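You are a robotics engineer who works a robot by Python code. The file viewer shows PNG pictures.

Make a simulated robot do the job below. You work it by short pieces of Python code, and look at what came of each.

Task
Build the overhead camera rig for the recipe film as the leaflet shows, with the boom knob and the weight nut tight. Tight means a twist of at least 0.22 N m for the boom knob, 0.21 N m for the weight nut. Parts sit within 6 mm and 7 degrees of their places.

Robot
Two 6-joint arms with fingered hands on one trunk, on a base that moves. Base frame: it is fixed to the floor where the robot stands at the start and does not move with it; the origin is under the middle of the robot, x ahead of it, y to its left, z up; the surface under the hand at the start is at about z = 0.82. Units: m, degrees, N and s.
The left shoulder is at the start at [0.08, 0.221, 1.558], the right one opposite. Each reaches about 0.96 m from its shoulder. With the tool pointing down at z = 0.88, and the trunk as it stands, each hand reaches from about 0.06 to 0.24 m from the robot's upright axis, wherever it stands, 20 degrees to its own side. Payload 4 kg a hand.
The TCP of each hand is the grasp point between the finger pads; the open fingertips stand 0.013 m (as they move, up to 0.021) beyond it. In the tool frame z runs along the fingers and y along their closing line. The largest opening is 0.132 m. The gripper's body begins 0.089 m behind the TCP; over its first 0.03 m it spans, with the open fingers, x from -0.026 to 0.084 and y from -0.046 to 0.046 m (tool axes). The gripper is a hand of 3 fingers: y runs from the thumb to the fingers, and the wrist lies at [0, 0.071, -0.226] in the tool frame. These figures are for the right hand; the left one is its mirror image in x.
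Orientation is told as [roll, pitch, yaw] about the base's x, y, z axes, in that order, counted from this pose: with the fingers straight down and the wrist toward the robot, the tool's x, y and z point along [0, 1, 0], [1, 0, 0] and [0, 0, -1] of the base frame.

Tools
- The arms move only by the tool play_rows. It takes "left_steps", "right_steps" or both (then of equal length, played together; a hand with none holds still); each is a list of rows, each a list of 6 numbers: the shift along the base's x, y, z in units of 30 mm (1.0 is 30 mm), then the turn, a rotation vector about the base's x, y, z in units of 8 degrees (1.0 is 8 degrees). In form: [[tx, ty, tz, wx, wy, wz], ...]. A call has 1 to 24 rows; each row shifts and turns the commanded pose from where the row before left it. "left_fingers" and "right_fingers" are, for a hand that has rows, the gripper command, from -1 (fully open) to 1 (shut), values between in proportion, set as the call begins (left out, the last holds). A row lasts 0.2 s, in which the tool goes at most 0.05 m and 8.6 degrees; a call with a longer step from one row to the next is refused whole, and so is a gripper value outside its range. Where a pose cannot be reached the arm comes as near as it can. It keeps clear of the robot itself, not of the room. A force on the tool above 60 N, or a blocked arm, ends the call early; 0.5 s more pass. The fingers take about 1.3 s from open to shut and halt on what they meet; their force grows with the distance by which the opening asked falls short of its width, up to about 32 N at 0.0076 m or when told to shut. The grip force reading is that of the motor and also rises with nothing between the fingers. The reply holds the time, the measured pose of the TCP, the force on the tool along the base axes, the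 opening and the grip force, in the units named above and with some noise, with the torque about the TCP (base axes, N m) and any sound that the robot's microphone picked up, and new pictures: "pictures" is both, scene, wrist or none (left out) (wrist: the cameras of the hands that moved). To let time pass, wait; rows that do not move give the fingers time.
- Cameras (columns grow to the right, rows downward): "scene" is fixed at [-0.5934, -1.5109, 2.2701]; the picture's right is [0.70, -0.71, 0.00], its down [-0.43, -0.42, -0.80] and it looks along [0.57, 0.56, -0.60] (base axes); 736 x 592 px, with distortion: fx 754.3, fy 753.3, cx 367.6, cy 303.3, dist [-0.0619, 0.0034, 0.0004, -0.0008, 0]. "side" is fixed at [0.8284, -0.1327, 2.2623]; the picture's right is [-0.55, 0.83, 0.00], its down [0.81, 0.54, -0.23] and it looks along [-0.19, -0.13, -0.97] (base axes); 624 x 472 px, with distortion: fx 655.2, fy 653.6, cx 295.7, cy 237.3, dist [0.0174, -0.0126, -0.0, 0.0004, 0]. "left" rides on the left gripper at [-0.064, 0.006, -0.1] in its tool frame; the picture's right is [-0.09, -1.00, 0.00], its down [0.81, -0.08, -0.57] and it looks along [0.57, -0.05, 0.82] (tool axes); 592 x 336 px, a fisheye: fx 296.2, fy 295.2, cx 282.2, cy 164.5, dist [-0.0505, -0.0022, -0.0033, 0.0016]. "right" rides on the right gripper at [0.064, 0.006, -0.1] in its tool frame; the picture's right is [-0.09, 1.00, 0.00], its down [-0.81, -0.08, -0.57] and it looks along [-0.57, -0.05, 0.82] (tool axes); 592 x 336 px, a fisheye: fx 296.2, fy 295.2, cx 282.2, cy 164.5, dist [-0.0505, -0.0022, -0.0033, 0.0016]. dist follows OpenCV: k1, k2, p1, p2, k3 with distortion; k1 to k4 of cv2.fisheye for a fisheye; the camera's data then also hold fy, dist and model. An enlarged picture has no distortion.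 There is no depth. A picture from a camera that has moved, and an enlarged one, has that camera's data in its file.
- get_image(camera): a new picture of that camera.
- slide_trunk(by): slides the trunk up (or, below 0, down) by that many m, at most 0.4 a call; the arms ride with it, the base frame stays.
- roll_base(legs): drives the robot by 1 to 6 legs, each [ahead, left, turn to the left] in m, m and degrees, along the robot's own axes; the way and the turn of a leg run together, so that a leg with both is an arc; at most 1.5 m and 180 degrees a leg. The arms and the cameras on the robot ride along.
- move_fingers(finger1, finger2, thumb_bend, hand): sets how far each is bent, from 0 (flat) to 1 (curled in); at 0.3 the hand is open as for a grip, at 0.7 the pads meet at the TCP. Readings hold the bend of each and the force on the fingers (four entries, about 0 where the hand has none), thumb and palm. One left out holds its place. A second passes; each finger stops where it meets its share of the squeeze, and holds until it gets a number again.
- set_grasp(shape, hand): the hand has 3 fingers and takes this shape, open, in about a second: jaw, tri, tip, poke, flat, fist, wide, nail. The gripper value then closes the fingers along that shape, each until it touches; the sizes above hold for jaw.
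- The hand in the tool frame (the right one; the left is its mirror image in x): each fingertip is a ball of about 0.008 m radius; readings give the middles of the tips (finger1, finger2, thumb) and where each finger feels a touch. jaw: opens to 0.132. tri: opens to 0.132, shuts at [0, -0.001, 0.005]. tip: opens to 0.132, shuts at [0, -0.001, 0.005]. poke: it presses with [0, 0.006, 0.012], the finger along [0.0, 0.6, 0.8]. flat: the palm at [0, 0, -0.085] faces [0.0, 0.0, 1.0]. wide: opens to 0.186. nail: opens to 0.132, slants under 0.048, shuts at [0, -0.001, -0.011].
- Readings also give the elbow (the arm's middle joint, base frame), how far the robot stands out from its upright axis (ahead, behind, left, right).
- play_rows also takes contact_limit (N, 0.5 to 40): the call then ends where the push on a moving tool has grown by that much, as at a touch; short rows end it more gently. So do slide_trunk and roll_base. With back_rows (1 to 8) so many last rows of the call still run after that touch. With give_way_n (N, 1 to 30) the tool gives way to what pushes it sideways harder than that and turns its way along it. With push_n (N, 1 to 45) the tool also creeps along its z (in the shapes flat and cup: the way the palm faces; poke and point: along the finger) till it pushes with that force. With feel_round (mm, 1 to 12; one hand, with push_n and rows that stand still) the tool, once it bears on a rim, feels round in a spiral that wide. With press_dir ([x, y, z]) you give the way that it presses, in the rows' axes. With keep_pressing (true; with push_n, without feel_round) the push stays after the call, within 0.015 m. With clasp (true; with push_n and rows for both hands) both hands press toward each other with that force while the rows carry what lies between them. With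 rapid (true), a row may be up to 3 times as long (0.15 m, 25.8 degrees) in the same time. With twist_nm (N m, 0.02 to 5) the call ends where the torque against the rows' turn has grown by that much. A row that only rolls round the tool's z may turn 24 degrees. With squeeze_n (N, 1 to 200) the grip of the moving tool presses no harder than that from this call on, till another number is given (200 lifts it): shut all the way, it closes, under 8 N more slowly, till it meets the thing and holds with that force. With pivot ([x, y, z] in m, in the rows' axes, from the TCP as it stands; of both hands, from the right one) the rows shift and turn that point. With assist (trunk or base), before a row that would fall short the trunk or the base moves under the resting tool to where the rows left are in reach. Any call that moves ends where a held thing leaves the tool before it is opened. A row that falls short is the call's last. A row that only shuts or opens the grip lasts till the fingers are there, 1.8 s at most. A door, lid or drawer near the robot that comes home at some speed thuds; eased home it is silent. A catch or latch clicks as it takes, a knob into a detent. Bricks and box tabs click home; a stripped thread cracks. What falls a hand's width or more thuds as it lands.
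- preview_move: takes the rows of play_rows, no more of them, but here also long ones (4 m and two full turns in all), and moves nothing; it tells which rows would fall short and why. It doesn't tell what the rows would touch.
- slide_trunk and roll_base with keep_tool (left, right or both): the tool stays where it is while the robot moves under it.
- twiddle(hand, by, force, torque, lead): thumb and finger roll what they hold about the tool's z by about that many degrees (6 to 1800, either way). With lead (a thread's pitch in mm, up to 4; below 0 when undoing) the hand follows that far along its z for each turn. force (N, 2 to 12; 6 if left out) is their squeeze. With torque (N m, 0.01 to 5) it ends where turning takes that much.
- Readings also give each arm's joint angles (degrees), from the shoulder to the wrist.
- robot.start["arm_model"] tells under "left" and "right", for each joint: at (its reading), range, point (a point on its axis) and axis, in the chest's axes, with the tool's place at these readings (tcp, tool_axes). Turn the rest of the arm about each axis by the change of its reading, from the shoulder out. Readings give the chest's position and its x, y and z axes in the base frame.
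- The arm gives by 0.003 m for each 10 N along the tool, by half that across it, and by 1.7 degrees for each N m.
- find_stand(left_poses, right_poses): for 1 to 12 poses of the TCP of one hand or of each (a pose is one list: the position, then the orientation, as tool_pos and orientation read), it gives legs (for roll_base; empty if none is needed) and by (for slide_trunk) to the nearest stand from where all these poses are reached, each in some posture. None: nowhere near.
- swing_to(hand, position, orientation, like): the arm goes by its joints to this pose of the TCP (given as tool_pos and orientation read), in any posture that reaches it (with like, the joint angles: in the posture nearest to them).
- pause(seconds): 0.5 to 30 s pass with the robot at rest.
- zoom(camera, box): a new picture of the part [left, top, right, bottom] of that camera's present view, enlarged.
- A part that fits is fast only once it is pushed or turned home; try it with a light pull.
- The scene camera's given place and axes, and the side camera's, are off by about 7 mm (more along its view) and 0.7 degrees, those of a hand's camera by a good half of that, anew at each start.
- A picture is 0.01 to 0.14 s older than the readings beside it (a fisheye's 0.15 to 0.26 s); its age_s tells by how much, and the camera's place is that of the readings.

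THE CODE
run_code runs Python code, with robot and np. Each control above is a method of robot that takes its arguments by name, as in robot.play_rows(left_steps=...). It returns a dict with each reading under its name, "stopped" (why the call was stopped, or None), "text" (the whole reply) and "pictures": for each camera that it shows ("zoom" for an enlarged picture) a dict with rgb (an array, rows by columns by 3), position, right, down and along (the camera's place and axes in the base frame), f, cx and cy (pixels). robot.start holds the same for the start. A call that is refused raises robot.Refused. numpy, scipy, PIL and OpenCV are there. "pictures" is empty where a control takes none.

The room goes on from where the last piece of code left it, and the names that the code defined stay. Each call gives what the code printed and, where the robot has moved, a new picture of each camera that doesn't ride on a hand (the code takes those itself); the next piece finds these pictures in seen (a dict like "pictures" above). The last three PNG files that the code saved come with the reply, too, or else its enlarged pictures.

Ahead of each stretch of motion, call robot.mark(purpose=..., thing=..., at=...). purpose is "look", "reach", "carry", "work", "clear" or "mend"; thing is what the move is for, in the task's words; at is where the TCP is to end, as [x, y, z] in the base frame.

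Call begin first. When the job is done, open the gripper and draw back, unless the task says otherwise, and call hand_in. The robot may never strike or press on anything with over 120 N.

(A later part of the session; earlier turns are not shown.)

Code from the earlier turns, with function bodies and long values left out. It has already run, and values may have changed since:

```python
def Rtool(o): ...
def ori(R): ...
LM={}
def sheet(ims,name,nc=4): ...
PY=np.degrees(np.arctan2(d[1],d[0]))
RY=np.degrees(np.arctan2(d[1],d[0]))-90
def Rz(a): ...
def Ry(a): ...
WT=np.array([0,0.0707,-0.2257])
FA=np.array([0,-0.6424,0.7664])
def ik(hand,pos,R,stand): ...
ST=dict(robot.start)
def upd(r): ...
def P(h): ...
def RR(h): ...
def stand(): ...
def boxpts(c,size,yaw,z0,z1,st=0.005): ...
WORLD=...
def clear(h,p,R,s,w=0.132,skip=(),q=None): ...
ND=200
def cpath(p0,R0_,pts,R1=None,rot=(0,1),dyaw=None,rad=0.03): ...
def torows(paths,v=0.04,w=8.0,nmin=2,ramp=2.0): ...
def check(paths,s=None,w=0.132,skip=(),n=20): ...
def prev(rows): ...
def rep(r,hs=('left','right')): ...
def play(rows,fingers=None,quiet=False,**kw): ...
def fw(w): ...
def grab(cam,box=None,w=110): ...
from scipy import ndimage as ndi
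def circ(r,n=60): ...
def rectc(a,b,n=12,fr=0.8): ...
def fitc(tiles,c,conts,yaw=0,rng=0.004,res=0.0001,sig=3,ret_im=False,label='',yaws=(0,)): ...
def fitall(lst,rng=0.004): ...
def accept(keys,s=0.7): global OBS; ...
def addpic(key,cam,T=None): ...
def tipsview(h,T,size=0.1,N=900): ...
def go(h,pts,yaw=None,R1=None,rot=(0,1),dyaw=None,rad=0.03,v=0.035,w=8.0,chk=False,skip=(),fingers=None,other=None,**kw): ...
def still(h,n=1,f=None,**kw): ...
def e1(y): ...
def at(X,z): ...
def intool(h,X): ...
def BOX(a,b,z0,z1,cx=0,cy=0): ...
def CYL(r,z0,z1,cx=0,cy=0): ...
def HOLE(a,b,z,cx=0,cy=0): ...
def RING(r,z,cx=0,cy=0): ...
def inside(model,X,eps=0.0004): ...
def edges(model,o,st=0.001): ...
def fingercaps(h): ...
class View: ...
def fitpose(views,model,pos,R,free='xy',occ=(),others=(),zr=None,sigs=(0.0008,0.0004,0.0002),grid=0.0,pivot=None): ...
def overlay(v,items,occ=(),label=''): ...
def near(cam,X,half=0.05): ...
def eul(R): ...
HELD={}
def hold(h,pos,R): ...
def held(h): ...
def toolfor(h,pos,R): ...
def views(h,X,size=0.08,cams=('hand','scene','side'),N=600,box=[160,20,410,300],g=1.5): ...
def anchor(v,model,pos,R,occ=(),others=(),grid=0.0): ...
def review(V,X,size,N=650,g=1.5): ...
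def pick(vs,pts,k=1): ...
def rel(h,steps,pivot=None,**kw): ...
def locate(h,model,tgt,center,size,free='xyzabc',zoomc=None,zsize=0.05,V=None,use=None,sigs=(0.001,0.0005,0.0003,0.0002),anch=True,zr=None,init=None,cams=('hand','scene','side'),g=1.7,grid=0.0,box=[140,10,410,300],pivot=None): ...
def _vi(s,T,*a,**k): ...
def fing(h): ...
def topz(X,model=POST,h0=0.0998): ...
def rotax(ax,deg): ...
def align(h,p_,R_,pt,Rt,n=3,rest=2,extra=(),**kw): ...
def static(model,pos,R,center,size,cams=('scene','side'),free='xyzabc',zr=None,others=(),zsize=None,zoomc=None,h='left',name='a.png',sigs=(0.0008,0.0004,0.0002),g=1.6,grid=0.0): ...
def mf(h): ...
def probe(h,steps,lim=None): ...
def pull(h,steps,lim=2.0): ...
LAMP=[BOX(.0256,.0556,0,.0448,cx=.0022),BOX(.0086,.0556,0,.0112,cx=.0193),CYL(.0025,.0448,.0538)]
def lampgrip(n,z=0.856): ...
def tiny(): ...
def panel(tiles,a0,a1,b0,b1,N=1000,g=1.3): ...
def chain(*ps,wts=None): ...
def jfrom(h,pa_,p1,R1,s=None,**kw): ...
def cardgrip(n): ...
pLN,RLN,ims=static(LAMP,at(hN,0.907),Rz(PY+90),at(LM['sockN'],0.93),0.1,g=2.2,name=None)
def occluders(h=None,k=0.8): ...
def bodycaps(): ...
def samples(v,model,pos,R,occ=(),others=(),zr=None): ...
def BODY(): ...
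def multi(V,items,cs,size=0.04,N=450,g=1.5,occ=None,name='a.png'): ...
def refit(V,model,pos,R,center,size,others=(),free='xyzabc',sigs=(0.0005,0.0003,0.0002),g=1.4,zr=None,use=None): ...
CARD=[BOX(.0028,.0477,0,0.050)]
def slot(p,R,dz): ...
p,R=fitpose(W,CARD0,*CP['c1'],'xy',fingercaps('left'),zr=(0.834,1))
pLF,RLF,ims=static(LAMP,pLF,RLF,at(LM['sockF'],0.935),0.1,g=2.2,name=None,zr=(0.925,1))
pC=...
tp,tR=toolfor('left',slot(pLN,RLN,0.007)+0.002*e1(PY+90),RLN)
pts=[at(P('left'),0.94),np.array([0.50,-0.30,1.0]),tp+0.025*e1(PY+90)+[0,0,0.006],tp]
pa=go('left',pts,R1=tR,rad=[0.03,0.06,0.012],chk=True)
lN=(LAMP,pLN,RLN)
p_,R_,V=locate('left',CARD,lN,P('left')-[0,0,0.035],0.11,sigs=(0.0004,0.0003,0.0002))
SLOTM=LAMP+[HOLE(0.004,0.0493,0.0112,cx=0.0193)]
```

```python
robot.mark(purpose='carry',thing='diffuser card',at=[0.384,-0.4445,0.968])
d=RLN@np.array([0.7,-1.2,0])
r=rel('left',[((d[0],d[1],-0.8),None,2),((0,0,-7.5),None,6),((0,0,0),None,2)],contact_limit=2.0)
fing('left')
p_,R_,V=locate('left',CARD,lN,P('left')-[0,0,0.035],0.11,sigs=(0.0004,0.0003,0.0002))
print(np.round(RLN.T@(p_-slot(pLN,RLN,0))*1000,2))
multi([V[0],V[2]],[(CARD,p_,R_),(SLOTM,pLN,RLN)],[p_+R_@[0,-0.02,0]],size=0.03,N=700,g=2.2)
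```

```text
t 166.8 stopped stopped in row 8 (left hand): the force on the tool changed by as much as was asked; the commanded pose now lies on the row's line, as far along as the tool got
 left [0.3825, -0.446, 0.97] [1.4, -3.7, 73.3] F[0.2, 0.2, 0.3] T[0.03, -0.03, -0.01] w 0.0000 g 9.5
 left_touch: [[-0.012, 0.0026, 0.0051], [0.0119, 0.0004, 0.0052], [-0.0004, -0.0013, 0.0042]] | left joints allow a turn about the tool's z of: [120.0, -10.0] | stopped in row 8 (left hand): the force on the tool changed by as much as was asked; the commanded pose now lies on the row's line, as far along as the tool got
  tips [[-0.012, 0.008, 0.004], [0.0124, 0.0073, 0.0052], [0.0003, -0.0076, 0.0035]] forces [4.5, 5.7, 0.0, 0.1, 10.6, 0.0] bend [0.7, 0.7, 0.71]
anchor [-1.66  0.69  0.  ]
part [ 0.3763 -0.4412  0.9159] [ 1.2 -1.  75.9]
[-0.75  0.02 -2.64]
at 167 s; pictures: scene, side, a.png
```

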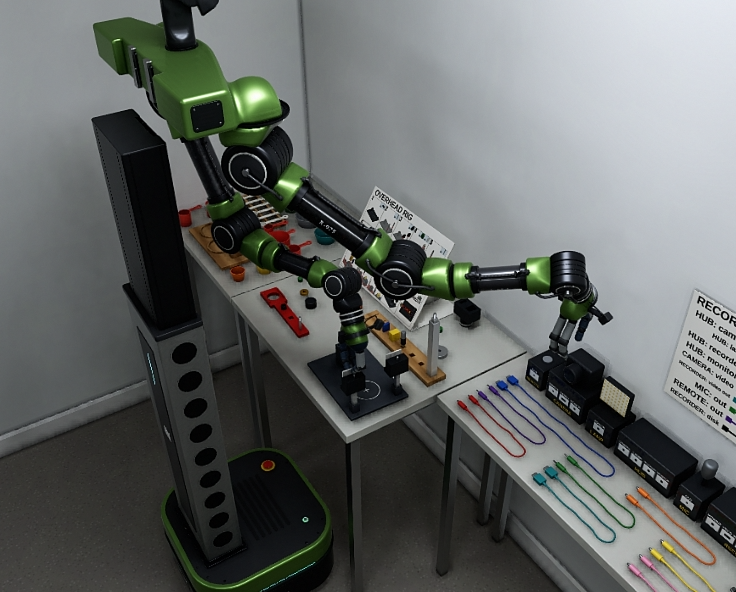

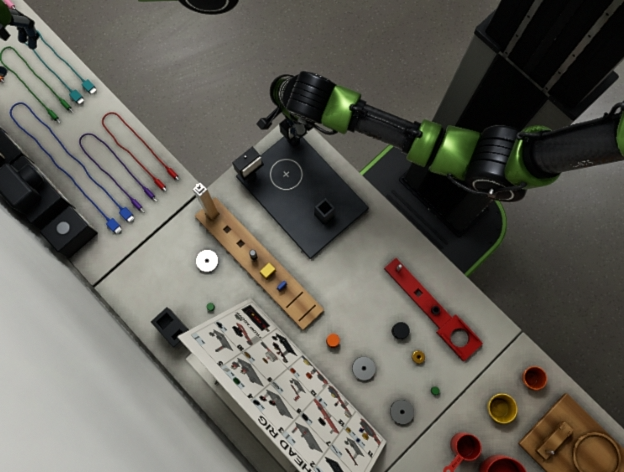

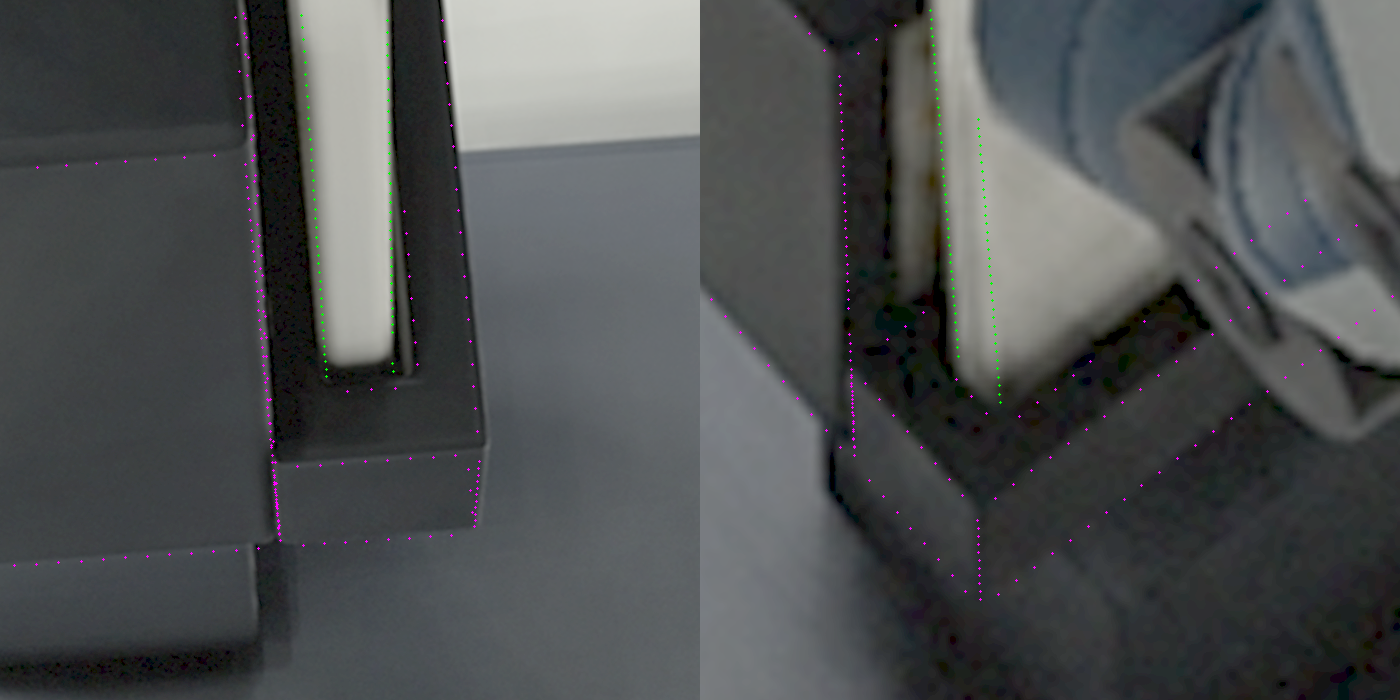

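```python
robot.mark(purpose='carry',thing='diffuser card',at=[0.3825,-0.446,0.97])
r=still('left',3,f=fw(0.008))
fing('left')
p_,R_,V=locate('left',CARD,lN,P('left')-[0,0,0.035],0.11,init=(slot(pLN,RLN,-0.0076),RLN),sigs=(0.0006,0.0003,0.0002))
print(np.round(RLN.T@(p_-slot(pLN,RLN,0))*1000,2))
multi(V,[(CARD,p_,R_),(SLOTM,pLN,RLN)],[p_+R_@[0,-0.01,0.03]],size=0.07,N=600,g=1.8)
```

```text
t 168.2 stopped None
 left [0.3825, -0.4458, 0.9702] [1.4, -3.7, 73.3] F[0.2, 0.3, 0.5] T[-0.02, 0.03, 0.0] w 0.0071 g 0.1
 left_mean force: [0.09, 0.27, 0.81] | left_touch: [-, -, [-0.0021, -0.0142, 0.0126]] | right_mean force: [0.02, -0.04, 0.02] | left joints allow a turn about the tool's z of: [120.0, -10.0]
  tips [[-0.0111, 0.0113, 0.0046], [0.0125, 0.0114, 0.0061], [0.0004, -0.0129, 0.0029]] forces [0.0, 0.0, 0.1, 0.1, 1.7, 0.1] bend [0.68, 0.68, 0.67]
anchor [-0.93 -0.79  0.  ]
part [ 0.3773 -0.4411  0.9129] [ 0.2 -1.5 75.9]
[-0.38 -0.9  -5.58]
at 168 s; pictures: scene, side, a.png
```

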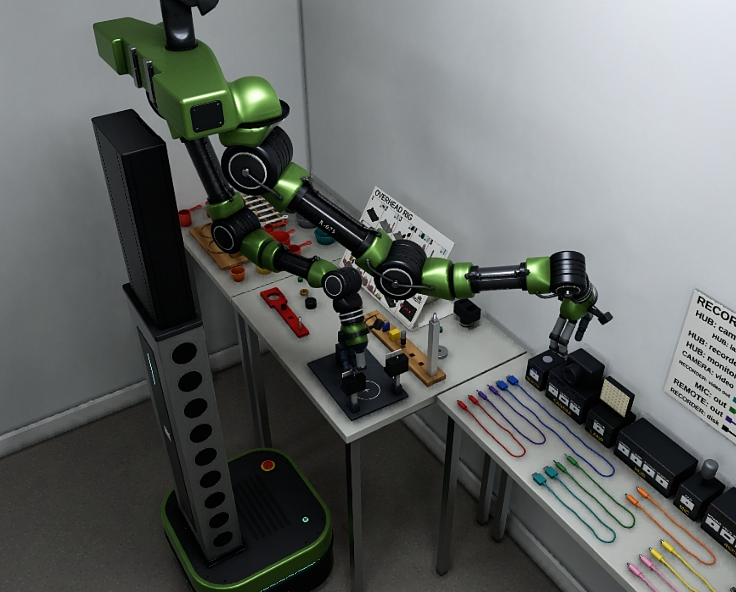

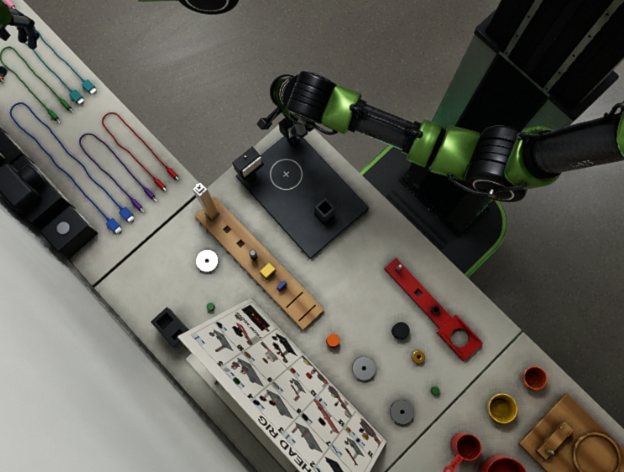

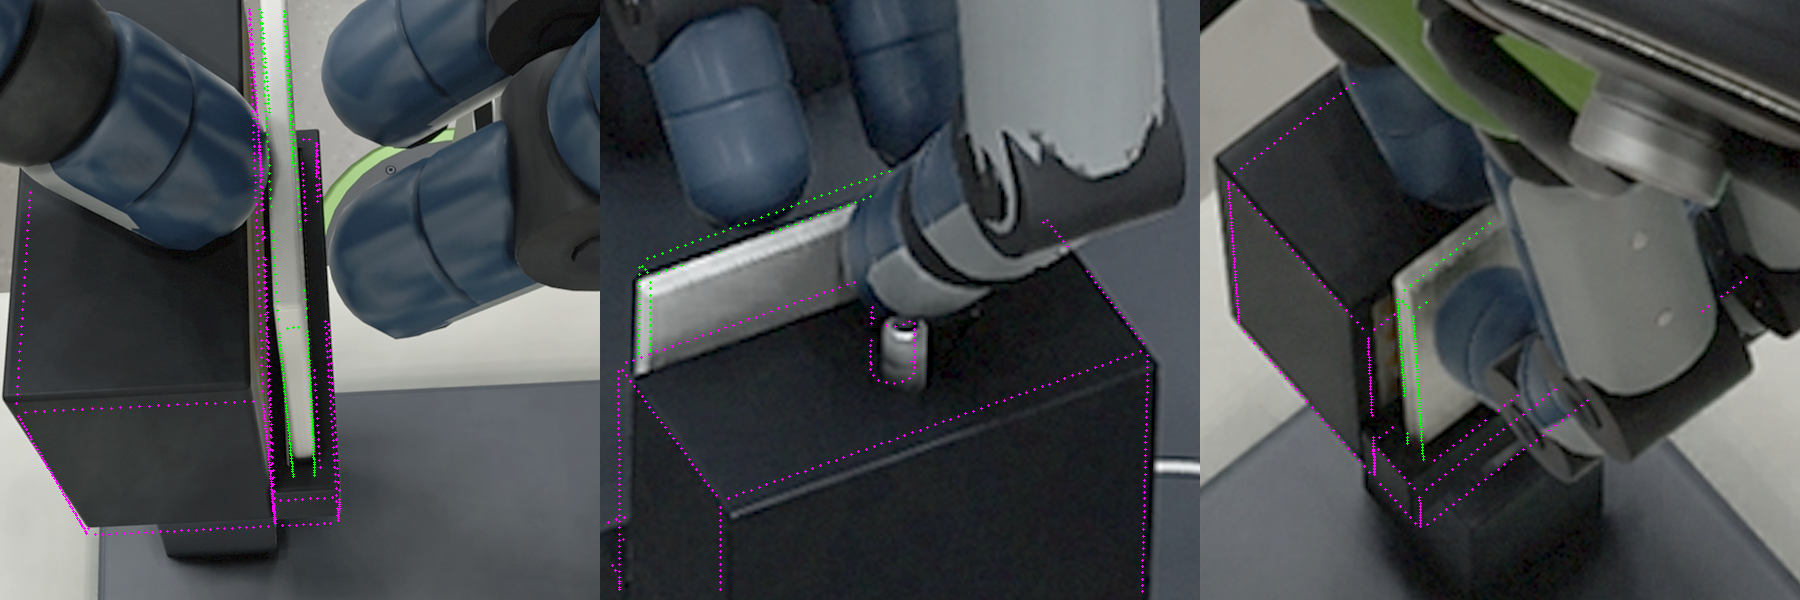

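```python
print({k:np.round(v,4).tolist() for k,v in LM.items()})
print(list(WORLD))
CAP=[CYL(0.0085,0,0.012)]
ims=[]
G={}
for k in('g1','g2'):
    c=at(LM[k],0.818)
    p,R,im=static(CAP,c,np.eye(3),c+[0,0,0.006],0.05,free='xy',name=None,zsize=0.035); G[k]=p; ims+=im
sheet(ims,'a.png',2)
```

```text
{'bc1': [0.5834, 0.1282, 0.8292], 'bc2': [0.5276, 0.1429, 0.8292], 'bc3': [0.4729, -0.1126, 0.8292], 'bc4': [0.5075, -0.1216, 0.8292], 'bmic': [0.5255, 0.0202, 0.8434], 'bsq': [0.5123, -0.0303, 0.8292], 'bstud': [0.4954, -0.0963, 0.8762], 'cross': [0.449, -0.4257, 0.8304], 'g1': [0.6703, 0.1107, 0.8309], 'knob': [0.6041, -0.0181, 0.8403], 'mic': [0.6509, -0.3732, 0.8888], 'nut': [0.6303, 0.0442, 0.8303], 'orange': [0.7051, -0.1284, 0.8466], 'pinA': [0.5832, -0.1225, 0.871], 'pinB': [0.8302, -0.5464, 0.871], 'post1': [0.6411, -0.4176, 0.9209], 'post2': [0.6316, -0.4614, 0.921], 'rk1': [0.5852, -0.5278, 0.8318], 'rk2': [0.6598, -0.1809, 0.8317], 'rk3': [0.7224, -0.1946, 0.8318], 'rk4': [0.6464, -0.5416, 0.8317], 'sockF': [0.5001, -0.4908, 0.858], 'sockM': [0.4817, -0.2999, 0.8953], 'sockN': [0.3725, -0.4574, 0.8579], 'stud': [0.6213, -0.51, 1.0469], 'w1': [0.7474, 0.0756, 0.8294], 'w2': [0.7167, -0.0402, 0.8293], 'w3': [0.7148, -0.4579, 0.8294], 'yel': [0.6602, -0.3293, 0.859], 'g2': [0.7943, -0.3916, 0.8303]}
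['leaf', 'mast', 'mic', 'sockM', 'cam', 'yel', 'bstud', 'wall', 'devices', 'lampF', 'lampN', 'blue']
static [0.6708 0.111  0.818 ] [0. 0. 0.]
static [ 0.7943 -0.391   0.818 ] [0. 0. 0.]
at 168 s; pictures: a.png
```

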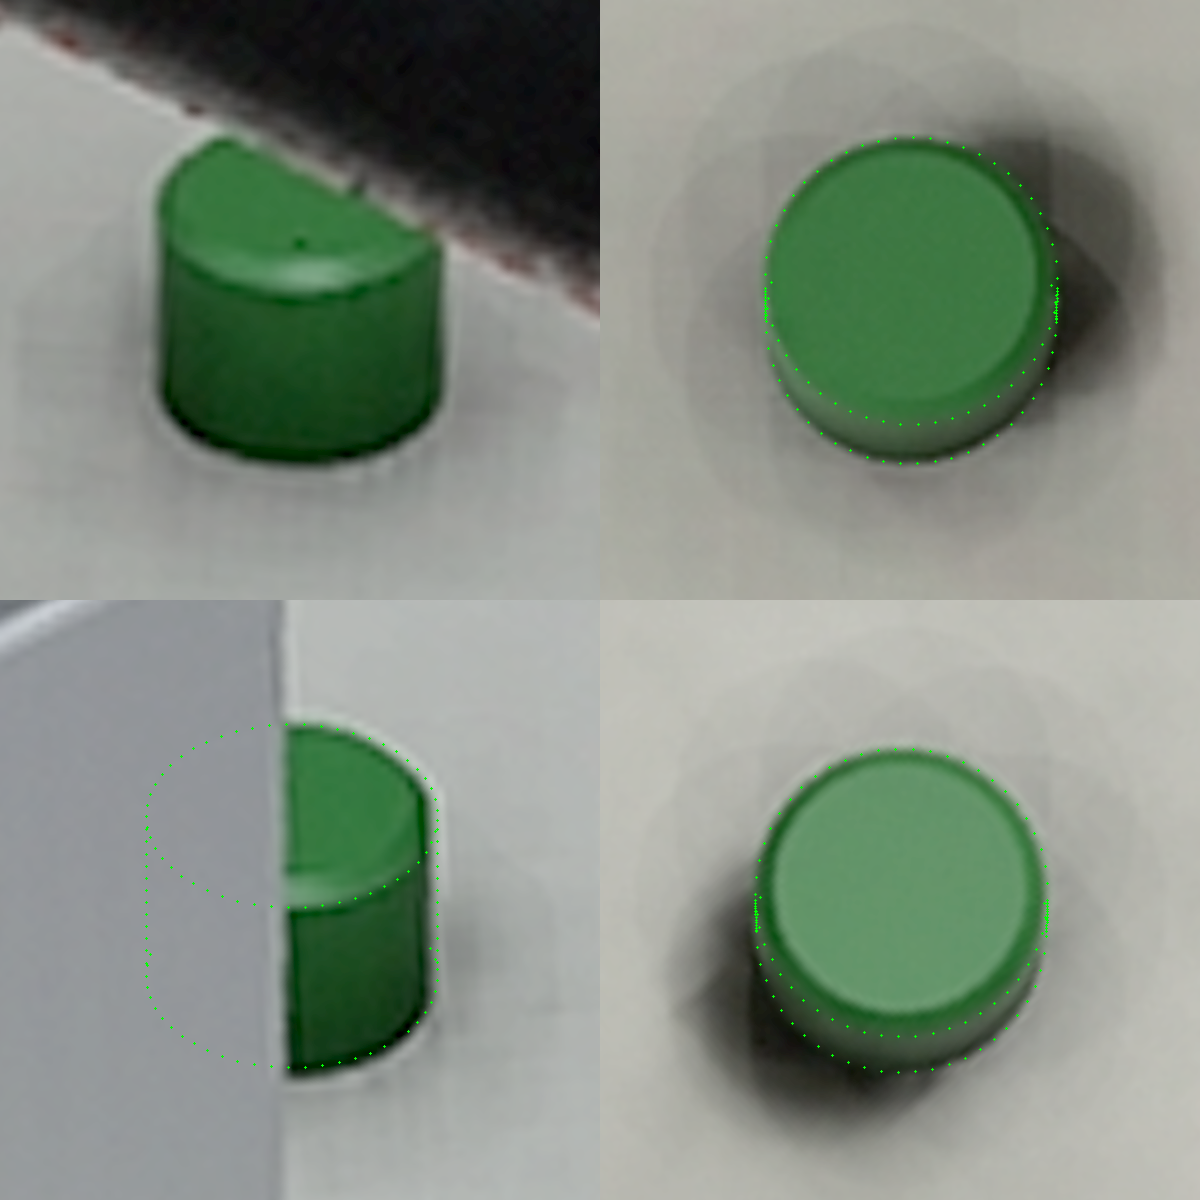

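```python
s0=stand(); print(s0, ST['left_joint angles'], ST['right_joint angles'])
def table(h,p,czs=(1.585,1.55,1.5,1.45),ys=range(-180,180,15),s=None,w=0.04):
    s=s or stand()
    for cz in czs:
        out=''
        for y in ys:
            q,m,D=ik(h,p,Rtool([0,0,y]),(s[0],s[1],s[2],cz))
            out+=' %4d'%m if (q is not None and D<=0.705) else '    .'
        print('  cz',cz,out)
ys=list(range(-180,180,15)); print(' '*10,''.join(' %4d'%y for y in ys))
for nm,h,p in [('g1','left',at(G['g1'],0.835)),('lampN','left',at(pLN,0.97)),('lampF','left',at(pLF,0.97)),('g2','right',at(G['g2'],0.835)),('g2','left',at(G['g2'],0.835)),('lampF','right',at(pLF,0.97)),('lampN','right',at(pLN,0.97)),('mast','left',at(LM['stud'],1.0)),('mastplace','left',at(LM['sockM'],1.09)),('mast','right',at(LM['stud'],1.0)),('mastplace','right',at(LM['sockM'],1.09)),('boom','left',at(LM['bsq'],0.835)),('boomplace','left',at(LM['sockM'],1.09))]:
    print(nm,h); table(h,p)
tiny()
```

```text
(np.float64(0.18792782212398418), np.float64(-0.11784991188507757), np.float64(-12.362875757385297), 1.5853) [-67.0, 15.5, 0.0, 75.2, 19.5, -59.3, 147.9] [46.0, 46.9, 0.0, 56.7, 33.3, -81.4, 123.2]
            -180 -165 -150 -135 -120 -105  -90  -75  -60  -45  -30  -15    0   15   30   45   60   75   90  105  120  135  150  165
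g1 left
  cz 1.585     2   14   41   56   52   45   35   27   21   15   12    9    8    8   10   13   17   23   30   39   48   53   54   33
  cz 1.55     1   12   37   56   50   40   30   22   15    9    5    2    0    1    3    6   11   17   25   34   43   54   50   28
  cz 1.5     0    9   32   50   43   33   24   15    7    1   -3   -7   -8   -8   -6   -2    3   10   18   27   37   47   44   24
  cz 1.45     0    7   28   41   37   27   17    8    0   -6  -11  -15  -17  -17  -14   -9   -3    3   11   21   30   40   39   21
lampN left
  cz 1.585    27   20   13    .    .    .    .    .    .    .    .   14   21   28   36   41   40   22    1    4   25   30   29   28
  cz 1.55    23   15    9    4    0    .    .    .   -1    0    4   10   17   24   33   41   37   20    0    3   23   30   29   28
  cz 1.5    17    9    1   -4   -9  -12  -13  -13  -11   -8   -3    3   10   18   26   34   33   17    0    2   20   30   29   25
  cz 1.45    11    3   -4  -11  -16  -20  -22  -22  -20  -15  -10   -3    4   12   20   28   30   15   -1    1   17   30   27   19
lampF left
  cz 1.585     9    .    .    .    .    .    .    .    .    .    .    .    .    .    .   13   20   25   19   -3   10   27   22   16
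  cz 1.55    18   10    .    .    .    .    .    .    .    .    .    .    .    .   15   23   29   35   17   -3    9   29   32   25
  cz 1.5    29   21   14    .    .    .    .    .    .    .    .    .   11   19   26   33   41   32   14   -4    7   25   41   36
  cz 1.45    22   15    8    2   -2    .    .    .    .    .   -3    0    5   12   19   27   34   28   12   -4    5   22   37   30
g2 right
  cz 1.585     .    .    .    .    .    .    .    .    .    .    .    .    .    .    .    .    .    .    .    .    .    .    .    .
  cz 1.55     1    .    .    .    .    .    .    .    .    .    .    .    .    .    .    .    .    .    .    .    .    .    .    .
  cz 1.5     0   23   19   14    8    .    .    .    .    .    .    .    .    .    .    .    .    .    .    .   11   17   21   11
  cz 1.45    -1   20   35   29   23   15    8    .    .    .    .    .    .    .    .    .    .    .   12   19   27   33   29    8
g2 left
  cz 1.585     .    .    .    .    .    .    .    .    .    .    .    .    .    .    .    .    .    .    .    .    .    .    .    .
  cz 1.55     .    .    .    .    .    .    .    .    .    .    .    .    .    .    .    .    .    .    .    .    .    .    .    .
  cz 1.5     .    .    .    .    .    .    .    .    .    .    .    .    .    .    .    .    .    .    .    .    .    .    .    .
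  cz 1.45     .    .    .    .    .    .    .    .    .    .    .    .    .    .    .    .    .    .    .    .    .    .    .    .
lampF right
  cz 1.585    32   36   35   25   15    6   -1   -8  -13  -17  -18  -18  -15  -10   -4    3   11   21   31   37   35   20   -2   10
  cz 1.55    29   30   31   21   11    2   -6  -13  -18  -22  -24  -23  -20  -15   -9   -1    7   16   26   31   29   18   -3    9
  cz 1.5    21   22   24   14    4   -4  -12  -20  -26  -30  -32  -32  -28  -23  -15   -7    0   10   19   23   22   15   -3    7
  cz 1.45    14   16   17    7   -1  -10  -18  -26  -33  -38  -41  -40  -36  -29  -22  -14   -5    3   13   17   15   13   -4    5
lampN right
  cz 1.585    24   25   27   18    9    1   -5  -11  -15  -17  -17  -15  -12   -7   -1    6   15   25   26   24   23   14    4   23
  cz 1.55    18   19   20   13    4   -3  -10  -16  -20  -23  -23  -21  -17  -12   -5    1   10   21   19   18   17   12    3   17
  cz 1.5     9   11   12    7   -2  -10  -17  -24  -28  -31  -31  -29  -25  -19  -12   -4    4   13   11   10    9    8    1    8
  cz 1.45     1    3    4    0   -8  -17  -25  -31  -37  -40  -41  -38  -33  -27  -19  -11   -2    5    3    2    1    0    0    0
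mast left
  cz 1.585     .    .    .    .    .    .    .    .    .    .    .    .    .    .    .    .    .    .    8   11   -3   10    .    .
  cz 1.55     .    .    .    .    .    .    .    .    .    .    .    .    .    .    .    .    .   12   17   10   -4   17   15   10
  cz 1.5    13    .    .    .    .    .    .    .    .    .    .    .    .    .    .    8   16   22   27    8   -4   14   26   20
  cz 1.45    22   14    .    .    .    .    .    .    .    .    .    .    .    .    8   17   25   32   23    6   -5   12   29   30
mastplace left
  cz 1.585    15    7   -1  -10  -17  -24  -30  -33  -33  -31  -26  -19  -11   -3    5   14   22   30   18    2   -1   15   30   24
  cz 1.55    11    2   -5  -14  -22  -29  -35  -38  -39  -36  -30  -23  -15   -7    1    9   17   25   16    1   -1   13   26   19
  cz 1.5     5   -2  -10  -19  -27  -34  -41  -46  -46  -42  -36  -28  -20  -12   -4    3   10   17   13    0   -2   11   18   12
  cz 1.45    -1   -8  -15  -23  -31  -39  -47  -52  -53  -48  -41  -33  -25  -17   -9   -2    4    9   10    0   -3    8   10    5
mast right
  cz 1.585    20   37   36   27   18    9    1   -5  -11  -15  -17  -18  -15  -11   -6    0    8   17   26   35   39   22    3    0
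  cz 1.55    18   34   32   23   14    5   -2  -10  -16  -21  -23  -23  -21  -17  -11   -3    4   13   22   30   36   20    2    0
  cz 1.5    16   31   25   16    8    0   -8  -16  -23  -28  -31  -31  -29  -24  -17   -9   -1    7   15   24   31   18    1    0
  cz 1.45    13   25   18   10    2   -6  -14  -22  -29  -35  -39  -39  -36  -30  -23  -15   -7    1    9   17   24   15    0   -1
mastplace right
  cz 1.585     6   -2   10   11   13   14    4   -4  -13  -21  -29  -34  -38  -39  -36  -31  -25  -17   -9    0    9   14   12   10
  cz 1.55     5   -2    5    6    8    9    0   -9  -18  -26  -33  -40  -44  -45  -42  -36  -29  -21  -13   -4    4    9    7    6
  cz 1.5    -1   -3    0    0    2    1   -7  -15  -24  -32  -40  -47  -53  -54  -50  -43  -35  -27  -19  -11   -2    3    1    0
  cz 1.45    -6   -6   -5   -4   -2   -6  -13  -21  -28  -36  -44  -51  -59  -62  -55  -47  -39  -32  -24  -17   -9   -2   -3   -5
boom left
  cz 1.585    40   42   44   39   30   22   16   11    7    4    4    4    6   10   15   21   29   38   44   42   40   34   -5   30
  cz 1.55    37   39   42   35   25   17   10    5    1   -1   -2   -1    0    4   10   16   24   34   42   39   37   30   -5   26
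  cz 1.5    35   37   38   29   19   11    3   -2   -6   -9  -10   -9   -7   -2    2   10   18   27   38   37   35   25   -6   22
  cz 1.45    26   28   29   22   13    4   -3   -9  -14  -17  -18  -17  -14  -10   -4    3   12   21   29   28   27   21   -6   18
boomplace left
  cz 1.585    15    7   -1  -10  -17  -24  -30  -33  -33  -31  -26  -19  -11   -3    5   14   22   30   18    2   -1   15   30   24
  cz 1.55    11    2   -5  -14  -22  -29  -35  -38  -39  -36  -30  -23  -15   -7    1    9   17   25   16    1   -1   13   26   19
  cz 1.5     5   -2  -10  -19  -27  -34  -41  -46  -46  -42  -36  -28  -20  -12   -4    3   10   17   13    0   -2   11   18   12
  cz 1.45    -1   -8  -15  -23  -31  -39  -47  -52  -53  -48  -41  -33  -25  -17   -9   -2    4    9   10    0   -3    8   10    5
at 168 s; pictures: t.png
```

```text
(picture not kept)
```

```python
WORLD['lampN']=np.vstack([WORLD['lampN'],boxpts(slot(pLN,RLN,0)[:2],(0.003,0.048),75.1,0.92,0.961)])
WORLD['lampF']=np.vstack([WORLD['lampF'],boxpts(slot(pLF,RLF,0)[:2],(0.003,0.048),75.1,0.92,0.961)])
YG1,YG2=-125,-160
def capgrip(c,yaw,z): return at(np.asarray(c)-0.0024*e1(yaw),z)
DT=0.085
hL=capgrip(G['g1'],YG1,0.862+DT); hR=capgrip(G['g2'],YG2,0.862+DT)
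a=cpath(P('left'),RR('left'),[P('left')+[0,0,0.04]])
b=jfrom('left',a,hL,Rtool([0,0,YG1]),bump=[-0.02,0,0.02])
pl=chain(a,b,wts=[1,9])
pr=cpath(P('right'),RR('right'),[[0.76,-0.62,1.15],at(hR,1.08),hR],Rtool([0,0,YG2]),rad=0.08)
paths={'left':pl,'right':pr}
check(paths,w=0.02)
print([np.round(pl[i][0],3).tolist()+np.round(ori(pl[i][1])).tolist() for i in range(0,len(pl),len(pl)//10)])
rows=torows(paths,0.04,8); prev(rows)
s2=s0[:3]+(1.5,)
for h,p,y in(('left',capgrip(G['g1'],YG1,0.8355),YG1),('right',capgrip(G['g2'],YG2,0.8355),YG2)):
    print(h,ik(h,p,Rtool([0,0,y]),s2),clear(h,p,Rtool([0,0,y]),s2,0.02))
tiny()
```

```text
left clear (-0.006, 'tip', 'lampN', 0) margin 22.0 Dmax 0.618 zmin 0.947 maxjump 15.0 end [   8.   -9.   99.  -36.  -71. -114.]
right clear (0.011, 'finger', 'leaf', 190) margin 18.6 Dmax 0.672 zmin 0.947 maxjump 8.0 end [ -5.  23.  59.  23. -48. 143.]
arm-arm 0.074
[[0.382, -0.446, 0.97, 1.0, -4.0, 73.0], [0.382, -0.446, 1.01, 1.0, -4.0, 73.0], [0.509, -0.417, 1.012, -19.0, -12.0, 60.0], [0.614, -0.379, 1.03, -32.0, -28.0, 48.0], [0.691, -0.335, 1.052, -37.0, -47.0, 34.0], [0.741, -0.289, 1.064, -20.0, -64.0, 2.0], [0.766, -0.235, 1.057, 23.0, -63.0, -55.0], [0.77, -0.17, 1.032, 39.0, -46.0, -86.0], [0.756, -0.089, 0.996, 35.0, -26.0, -100.0], [0.723, 0.008, 0.964, 21.0, -9.0, -112.0], [0.672, 0.113, 0.947, 0.0, 0.0, -125.0]]
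33 rows; every row is in reach
left fingertips at the last pose, as now bent (base frame): [[0.657, 0.111, 0.942], [0.677, 0.097, 0.941], [0.68, 0.123, 0.944]]
right fingertips at the last pose, as now bent (base frame): [[0.769, -0.414, 0.943], [0.76, -0.391, 0.943], [0.832, -0.378, 0.944]]
left (array([   7.6922811 ,   -8.71927279,   94.42061493,  -36.79751707,
        -67.76902677, -111.55574014]), np.float64(47.23097322883592), np.float64(0.5432712360100798)) (0.134, 'tip', 'leaf')
right (array([ -5.27399652,  24.6002215 ,  52.12956991,  25.35906959,
       -43.07751838, 139.50016197]), np.float64(21.71402017562324), np.float64(0.6775410965377543)) (0.01, 'palm', 'leaf')
at 168 s; pictures: scene, side, t.png
```

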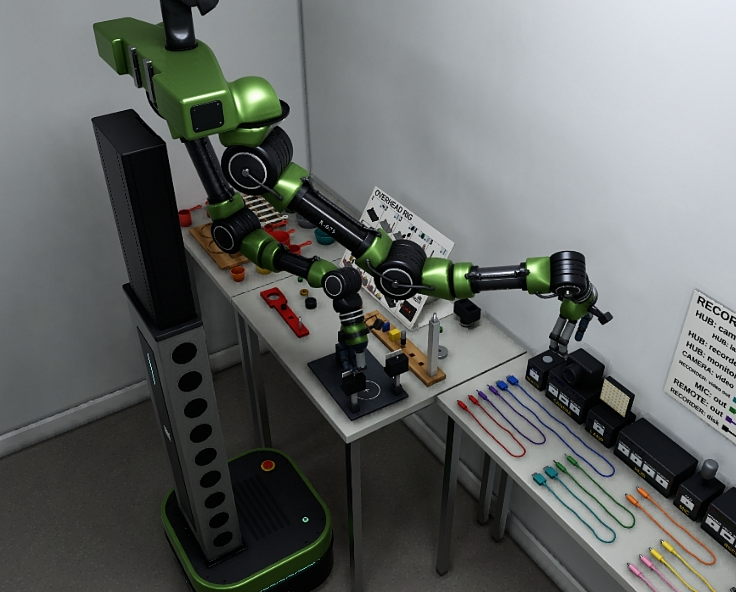

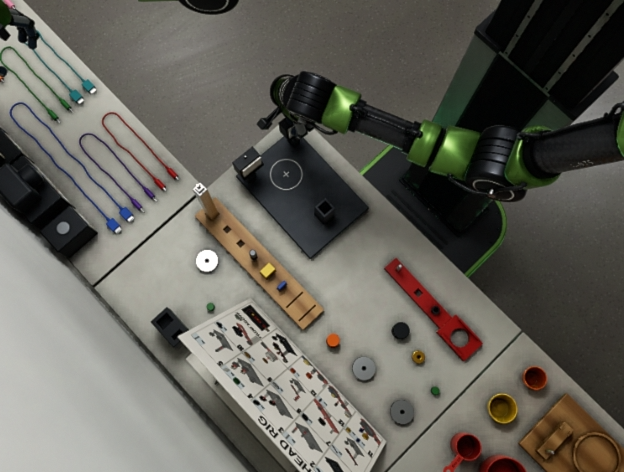

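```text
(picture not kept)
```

```python
print(WT,FA,ND)
Lf=WORLD['leaf']
for z in(0.83,0.87,0.91,0.95,1.0,1.05,1.1):
    m=Lf[np.abs(Lf[:,2]-z)<0.006]
    if len(m): i=np.argmin(np.linalg.norm(m[:,:2]-G['g2'][:2],axis=1)); print(z,np.round(m[i],3),np.round(m[i][:2]-G['g2'][:2],3))
for y in(-170,-160,-150,-140,-130):
    p=capgrip(G['g2'],y,0.8355); print(y,np.round(ik(h,p,Rtool([0,0,y]),s2)[1:],3),clear('right',p,Rtool([0,0,y]),s2,0.02))
def leanpath(h,pa,s=None,mg=6,smooth=30):
    """lean the fingers outward just as far as the wrist joint needs"""
    s=s or stand(); sh=np.array([s[0],s[1],0])+Rz(s[2])@np.array([0.079,0.221 if h=='left' else -0.221,0]); need=[];ax=[]
    for p,R in pa:
        u=(p-sh)*[1,1,0]; u/=np.linalg.norm(u); a=np.cross(u,[0,0,1.]); ax.append(a); th=0
        while th<60:
            q,m,D=ik(h,p,rotax(a,th)@R,s)
            if q is None or 115-abs(q[4])>=mg: break
            th+=1
        need.append(th)
    need=np.array(need,float); n2=ndi.gaussian_filter1d(ndi.maximum_filter1d(need,smooth),smooth/2.5,mode='nearest')
    u=np.linspace(0,1,len(pa)); n2=n2*np.minimum(1,np.minimum(u,1-u)/0.12)
    n2=np.maximum(n2,need*0)
    print('lean max',round(n2.max(),1))
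    return [(p,rotax(a,t)@R) for (p,R),a,t in zip(pa,ax,n2)]
pl=cpath(P('left'),RR('left'),[P('left')+[0,0,0.045],[0.6,-0.12,0.985],hL],Rtool([0,0,YG1]),rot=(0.06,1),dyaw=YG1-73.3,rad=[0.025,0.15])
pl=leanpath('left',pl)
check({'left':pl,'right':pr},w=0.02)
print([np.round(pl[i][0],3).tolist()+np.round(ori(pl[i][1])).tolist() for i in range(0,len(pl),len(pl)//10)])
tiny()
```

```text
[ 0.      0.0707 -0.2257] [ 0.     -0.6424  0.7664] 200
0.83 [ 0.741 -0.332  0.835] [-0.053  0.058]
0.87 [ 0.761 -0.337  0.872] [-0.033  0.054]
0.91 [ 0.785 -0.342  0.915] [-0.01   0.049]
0.95 [ 0.805 -0.346  0.951] [0.01  0.045]
1.0 [ 0.831 -0.351  1.   ] [0.037 0.04 ]
1.05 [ 0.858 -0.357  1.049] [0.064 0.034]
-170 [16.674  0.674] (0.013, 'flange', 'leaf')
-160 [21.714  0.678] (0.01, 'palm', 'leaf')
-150 [19.261  0.682] (0.007, 'palm', 'leaf')
-140 [16.103  0.689] (0.004, 'palm', 'leaf')
-130 [12.354  0.696] (0.001, 'palm', 'leaf')
lean max 27.7
left clear (-0.006, 'tip', 'lampN', 0) margin 7.0 Dmax 0.618 zmin 0.947 maxjump 20.0 end [   8.   -9.   99.  -36.  -71. -114.]
right clear (0.011, 'finger', 'leaf', 190) margin 18.6 Dmax 0.672 zmin 0.947 maxjump 8.0 end [ -5.  23.  59.  23. -48. 143.]
arm-arm 0.103
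[[0.382, -0.446, 0.97, 1.0, -4.0, 73.0], [0.401, -0.419, 1.013, 1.0, -4.0, 72.0], [0.438, -0.363, 1.008, 1.0, -3.0, 61.0], [0.475, -0.307, 1.002, -3.0, -2.0, 41.0], [0.512, -0.252, 0.997, -16.0, -8.0, 16.0], [0.548, -0.195, 0.992, -15.0, -24.0, -13.0], [0.58, -0.136, 0.985, 5.0, -29.0, -49.0], [0.608, -0.076, 0.977, 19.0, -16.0, -80.0], [0.632, -0.014, 0.968, 12.0, -1.0, -102.0], [0.653, 0.05, 0.957, 1.0, 0.0, -119.0], [0.672, 0.113, 0.947, 0.0, 0.0, -125.0]]
at 168 s; pictures: t.png
```

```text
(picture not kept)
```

```python
YG2=-168; hR=capgrip(G['g2'],YG2,0.862+DT)
pr=cpath(P('right'),RR('right'),[[0.775,-0.60,1.13],at(hR,0.99)+[0,-0.02,0],hR],Rtool([0,0,YG2]),rad=0.08)
paths={'left':pl,'right':pr}; check(paths,w=0.025)
rows=torows(paths,0.04,8); n=len(rows['left']); print(n)
robot.mark(purpose='reach',thing='green caps',at=capgrip(G['g1'],YG1,0.862).tolist())
k=n-24 if n>34 else 10
r=play({h:x[:k] for h,x in rows.items()},fingers={'right':fw(0.019)},quiet=True)
if not r['stopped']: r=play({h:x[k:] for h,x in rows.items()},fingers={'left':fw(0.019)})
if not r['stopped']:
    r=upd(robot.slide_trunk(by=-DT)); rep(r)
print(stand()); fing('left'); fing('right')
```

```text
left clear (-0.006, 'tip', 'lampN', 0) margin 7.0 Dmax 0.618 zmin 0.947 maxjump 20.0 end [   8.   -9.   99.  -36.  -71. -114.]
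right clear (0.017, 'finger', 'leaf', 200) margin 17.2 Dmax 0.672 zmin 0.947 maxjump 6.0 end [ -6.  22.  60.  16. -45. 154.]
arm-arm 0.107
32
t 176.7 stopped None
 left [0.674, 0.1132, 0.9455] [-0.4, 0.2, -125.0] F[-0.8, -0.3, 0.8] T[-0.01, 0.0, -0.02] w 0.0187 g 0.1
 right [0.7987, -0.3895, 0.9469] [0.0, -0.2, -167.9] F[0.8, 0.4, -0.7] T[0.0, 0.03, 0.0] w 0.0208 g 0.0
 left joints allow a turn about the tool's z of: [40.0, -70.0] | right joints allow a turn about the tool's z of: [10.0, -80.0]
t 178.2 stopped None
 left [0.6738, 0.1136, 0.8611] [-0.4, 0.2, -125.0] F[0.4, 0.5, 0.1] T[0.01, 0.0, 0.0] w 0.0187 g 0.1
 right [0.7992, -0.3909, 0.8629] [0.0, -0.1, -167.9] F[0.2, 0.2, 0.1] T[0.01, -0.02, 0.02] w 0.0208 g 0.1
(np.float64(0.18912782212398419), np.float64(-0.11614991188507756), np.float64(-12.362875757385297), 1.5009)
  tips [[-0.012, 0.0171, 0.0052], [0.0123, 0.0173, 0.0053], [0.0004, -0.0173, 0.0043]] forces [0.1, 0.0, 0.0, 0.0, 0.0, 0.0] bend [0.64, 0.64, 0.65]
  tips [[0.0116, 0.017, 0.0051], [-0.0115, 0.0169, 0.0053], [0.0, -0.0185, 0.0038]] forces [0.0, 0.0, 0.1, 0.0, 0.0, 0.1] bend [0.64, 0.64, 0.63]
at 178 s; pictures: scene, side
```

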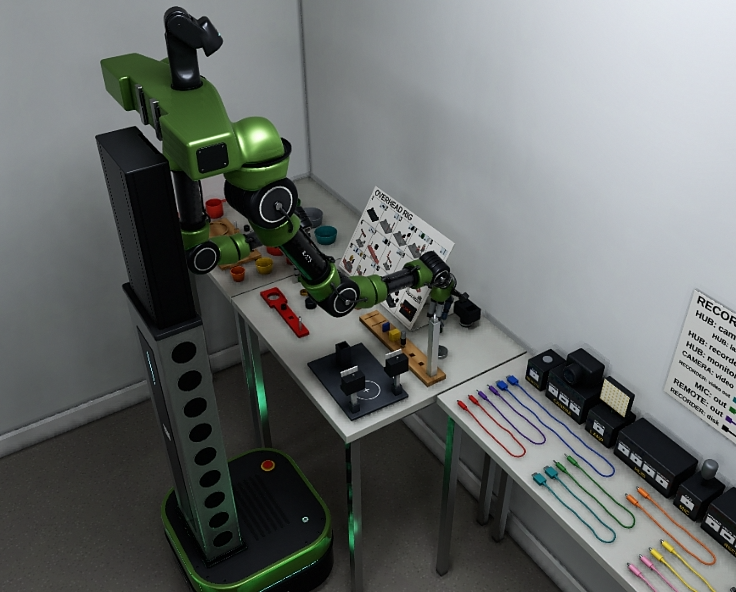

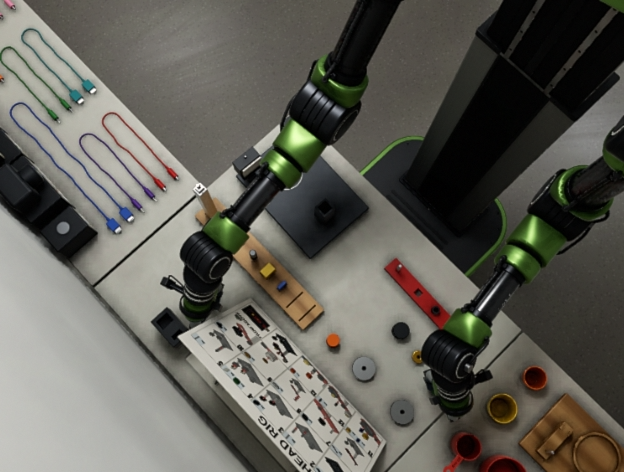

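```python
ims=[];GH={}
for h,k in(('left','g1'),('right','g2')):
    p,R,im=static(CAP,G[k],np.eye(3),G[k]+[0,0,0.012],0.06,cams=('hand',),free='xy',name=None,h=h,sigs=(0.001,0.0004,0.0002)); GH[k]=p; ims+=im
    print(h,np.round((p-G[k])*1000,1),intool(h,p))
sheet(ims,'a.png',2)
ims=[]
cF=(CARD,slot(pLF,RLF,-0.0076),RLF); cN=(CARD,slot(pLN,RLN,-0.0076),RLN)
pLN2,RLN2,im=static(LAMP,pLN,RLN,pLN+[0,0,0.03],0.09,cams=('scene',),free='xyc',name=None,others=[cN]); ims+=im
pLF2,RLF2,im=static(LAMP,pLF,RLF,pLF+[0,0,0.03],0.09,cams=('scene','side'),free='xyc',name=None,others=[cF]); ims+=im
print(np.round((pLN2-pLN)*1000,1),np.round((pLF2-pLF)*1000,1))
sheet(ims,'c.png',3)
```

```text
static [0.6708 0.1118 0.818 ] [0. 0. 0.]
left [-0.   0.8  0. ] [-1.12  3.35 43.1 ]
static [ 0.7958 -0.3931  0.818 ] [0. 0. 0.]
right [ 1.6 -2.1  0. ] [ 1.46  3.67 44.91]
static [ 0.3713 -0.4592  0.9071] [ 0.2 -0.6 75.6]
static [ 0.4993 -0.4922  0.9074] [ 0.1 -0.5 74.4]
[-0.3 -0.2  0. ] [0.  0.1 0. ]
at 178 s; pictures: a.png, c.png
```

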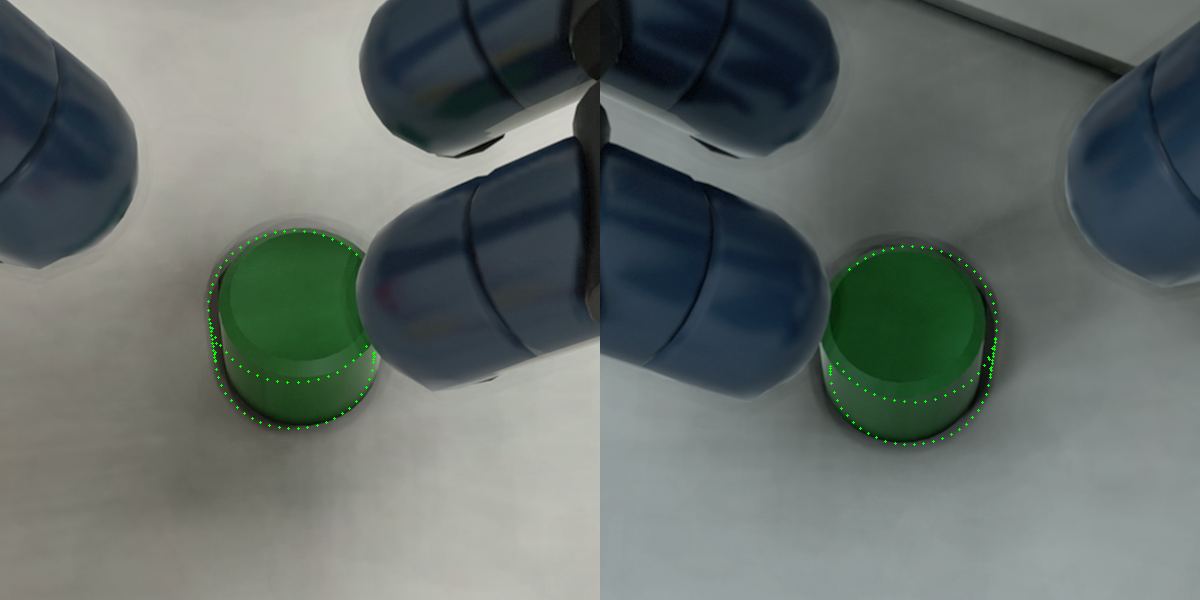

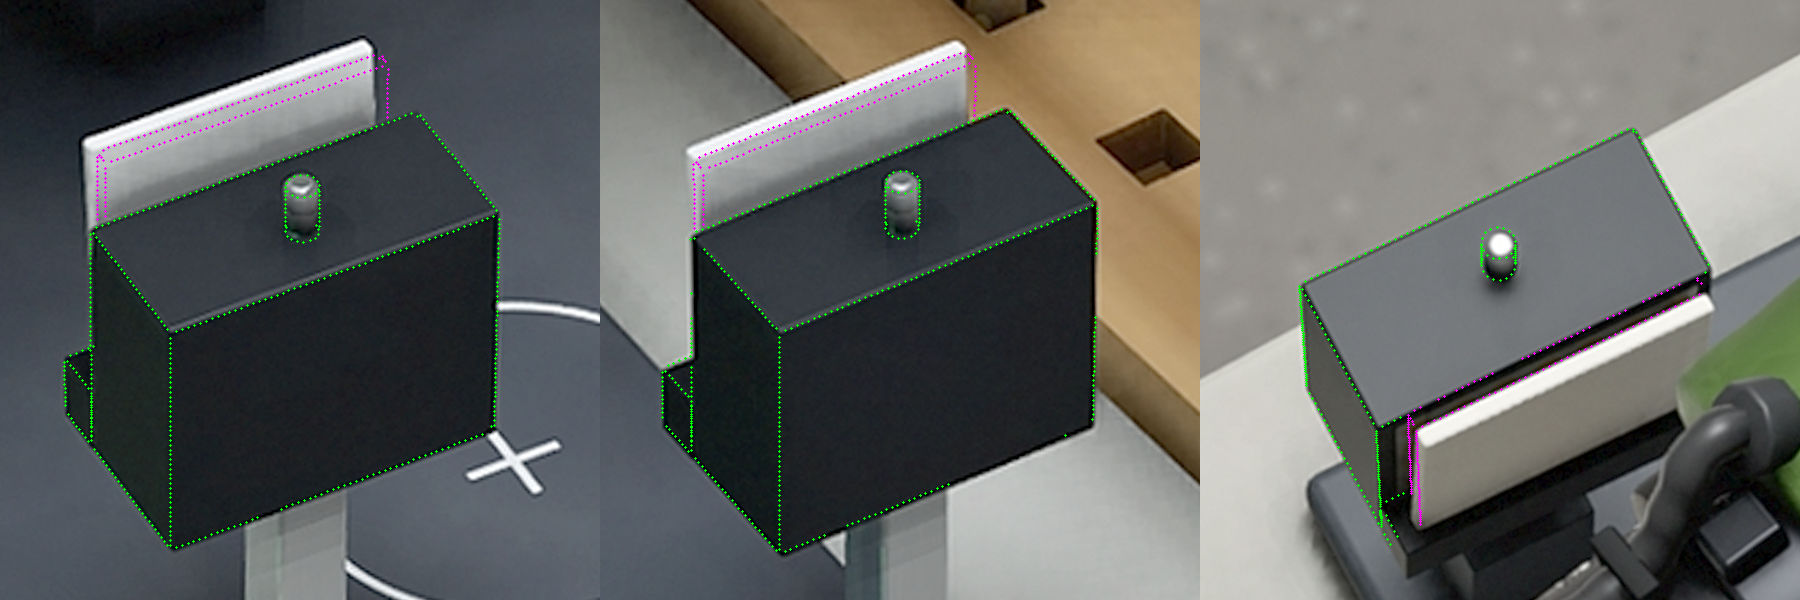

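```python
pLN,RLN=pLN2,RLN2; lN=(LAMP,pLN,RLN); lF=(LAMP,pLF,RLF)
tl=capgrip(GH['g1']+0.0004*e1(YG1),YG1,0.8352); tr=capgrip(GH['g2']+0.0004*e1(YG2),YG2,0.8352)
robot.mark(purpose='reach',thing='green caps',at=tl.tolist())
paths={h:cpath(P(h),RR(h),[at(t,0.85),t],Rtool([0,0,y]),rad=0.008) for h,t,y in(('left',tl,YG1),('right',tr,YG2))}
rows=torows(paths,0.008); rows={h:np.vstack([x,np.zeros((2,6))]) for h,x in rows.items()}
r=play(rows)
print(np.round((P('left')-tl)*1000,1),np.round((P('right')-tr)*1000,1),mf('left'),mf('right'))
ims=[]
for h,k in(('left','g1'),('right','g2')):
    p,R,im=static(CAP,GH[k],np.eye(3),G[k]+[0,0,0.012],0.06,cams=('hand',),free='xy',name=None,h=h,sigs=(0.0004,0.0002)); ims+=im
    print(h,intool(h,p))
sheet(ims,'a.png',2)
```

```text
t 180.0 stopped None
 left [0.6725, 0.1124, 0.8355] [0.0, -0.1, -124.9] F[-0.4, -0.6, -0.1] T[0.02, -0.03, 0.04] w 0.0187 g 0.0
 right [0.7974, -0.392, 0.8351] [0.0, -0.2, -167.9] F[0.4, -1.2, 0.3] T[0.01, -0.04, -0.02] w 0.0208 g 0.1
 left_mean force: [-0.42, -0.04, 0.3] | right_mean force: [-0.17, 0.15, -0.35] | left joints allow a turn about the tool's z of: [40.0, -80.0] | right joints allow a turn about the tool's z of: [10.0, -60.0]
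[ 0.6 -1.   0.3] [-0.4  0.7 -0.1] [-0.42 -0.04  0.3 ] [-0.17  0.15 -0.35]
static [0.672  0.1112 0.818 ] [0. 0. 0.]
left [ 0.31  1.22 17.5 ]
static [ 0.796  -0.3928  0.818 ] [0. 0. 0.]
right [ 0.5   1.47 17.11]
at 180 s; pictures: scene, side, a.png
```

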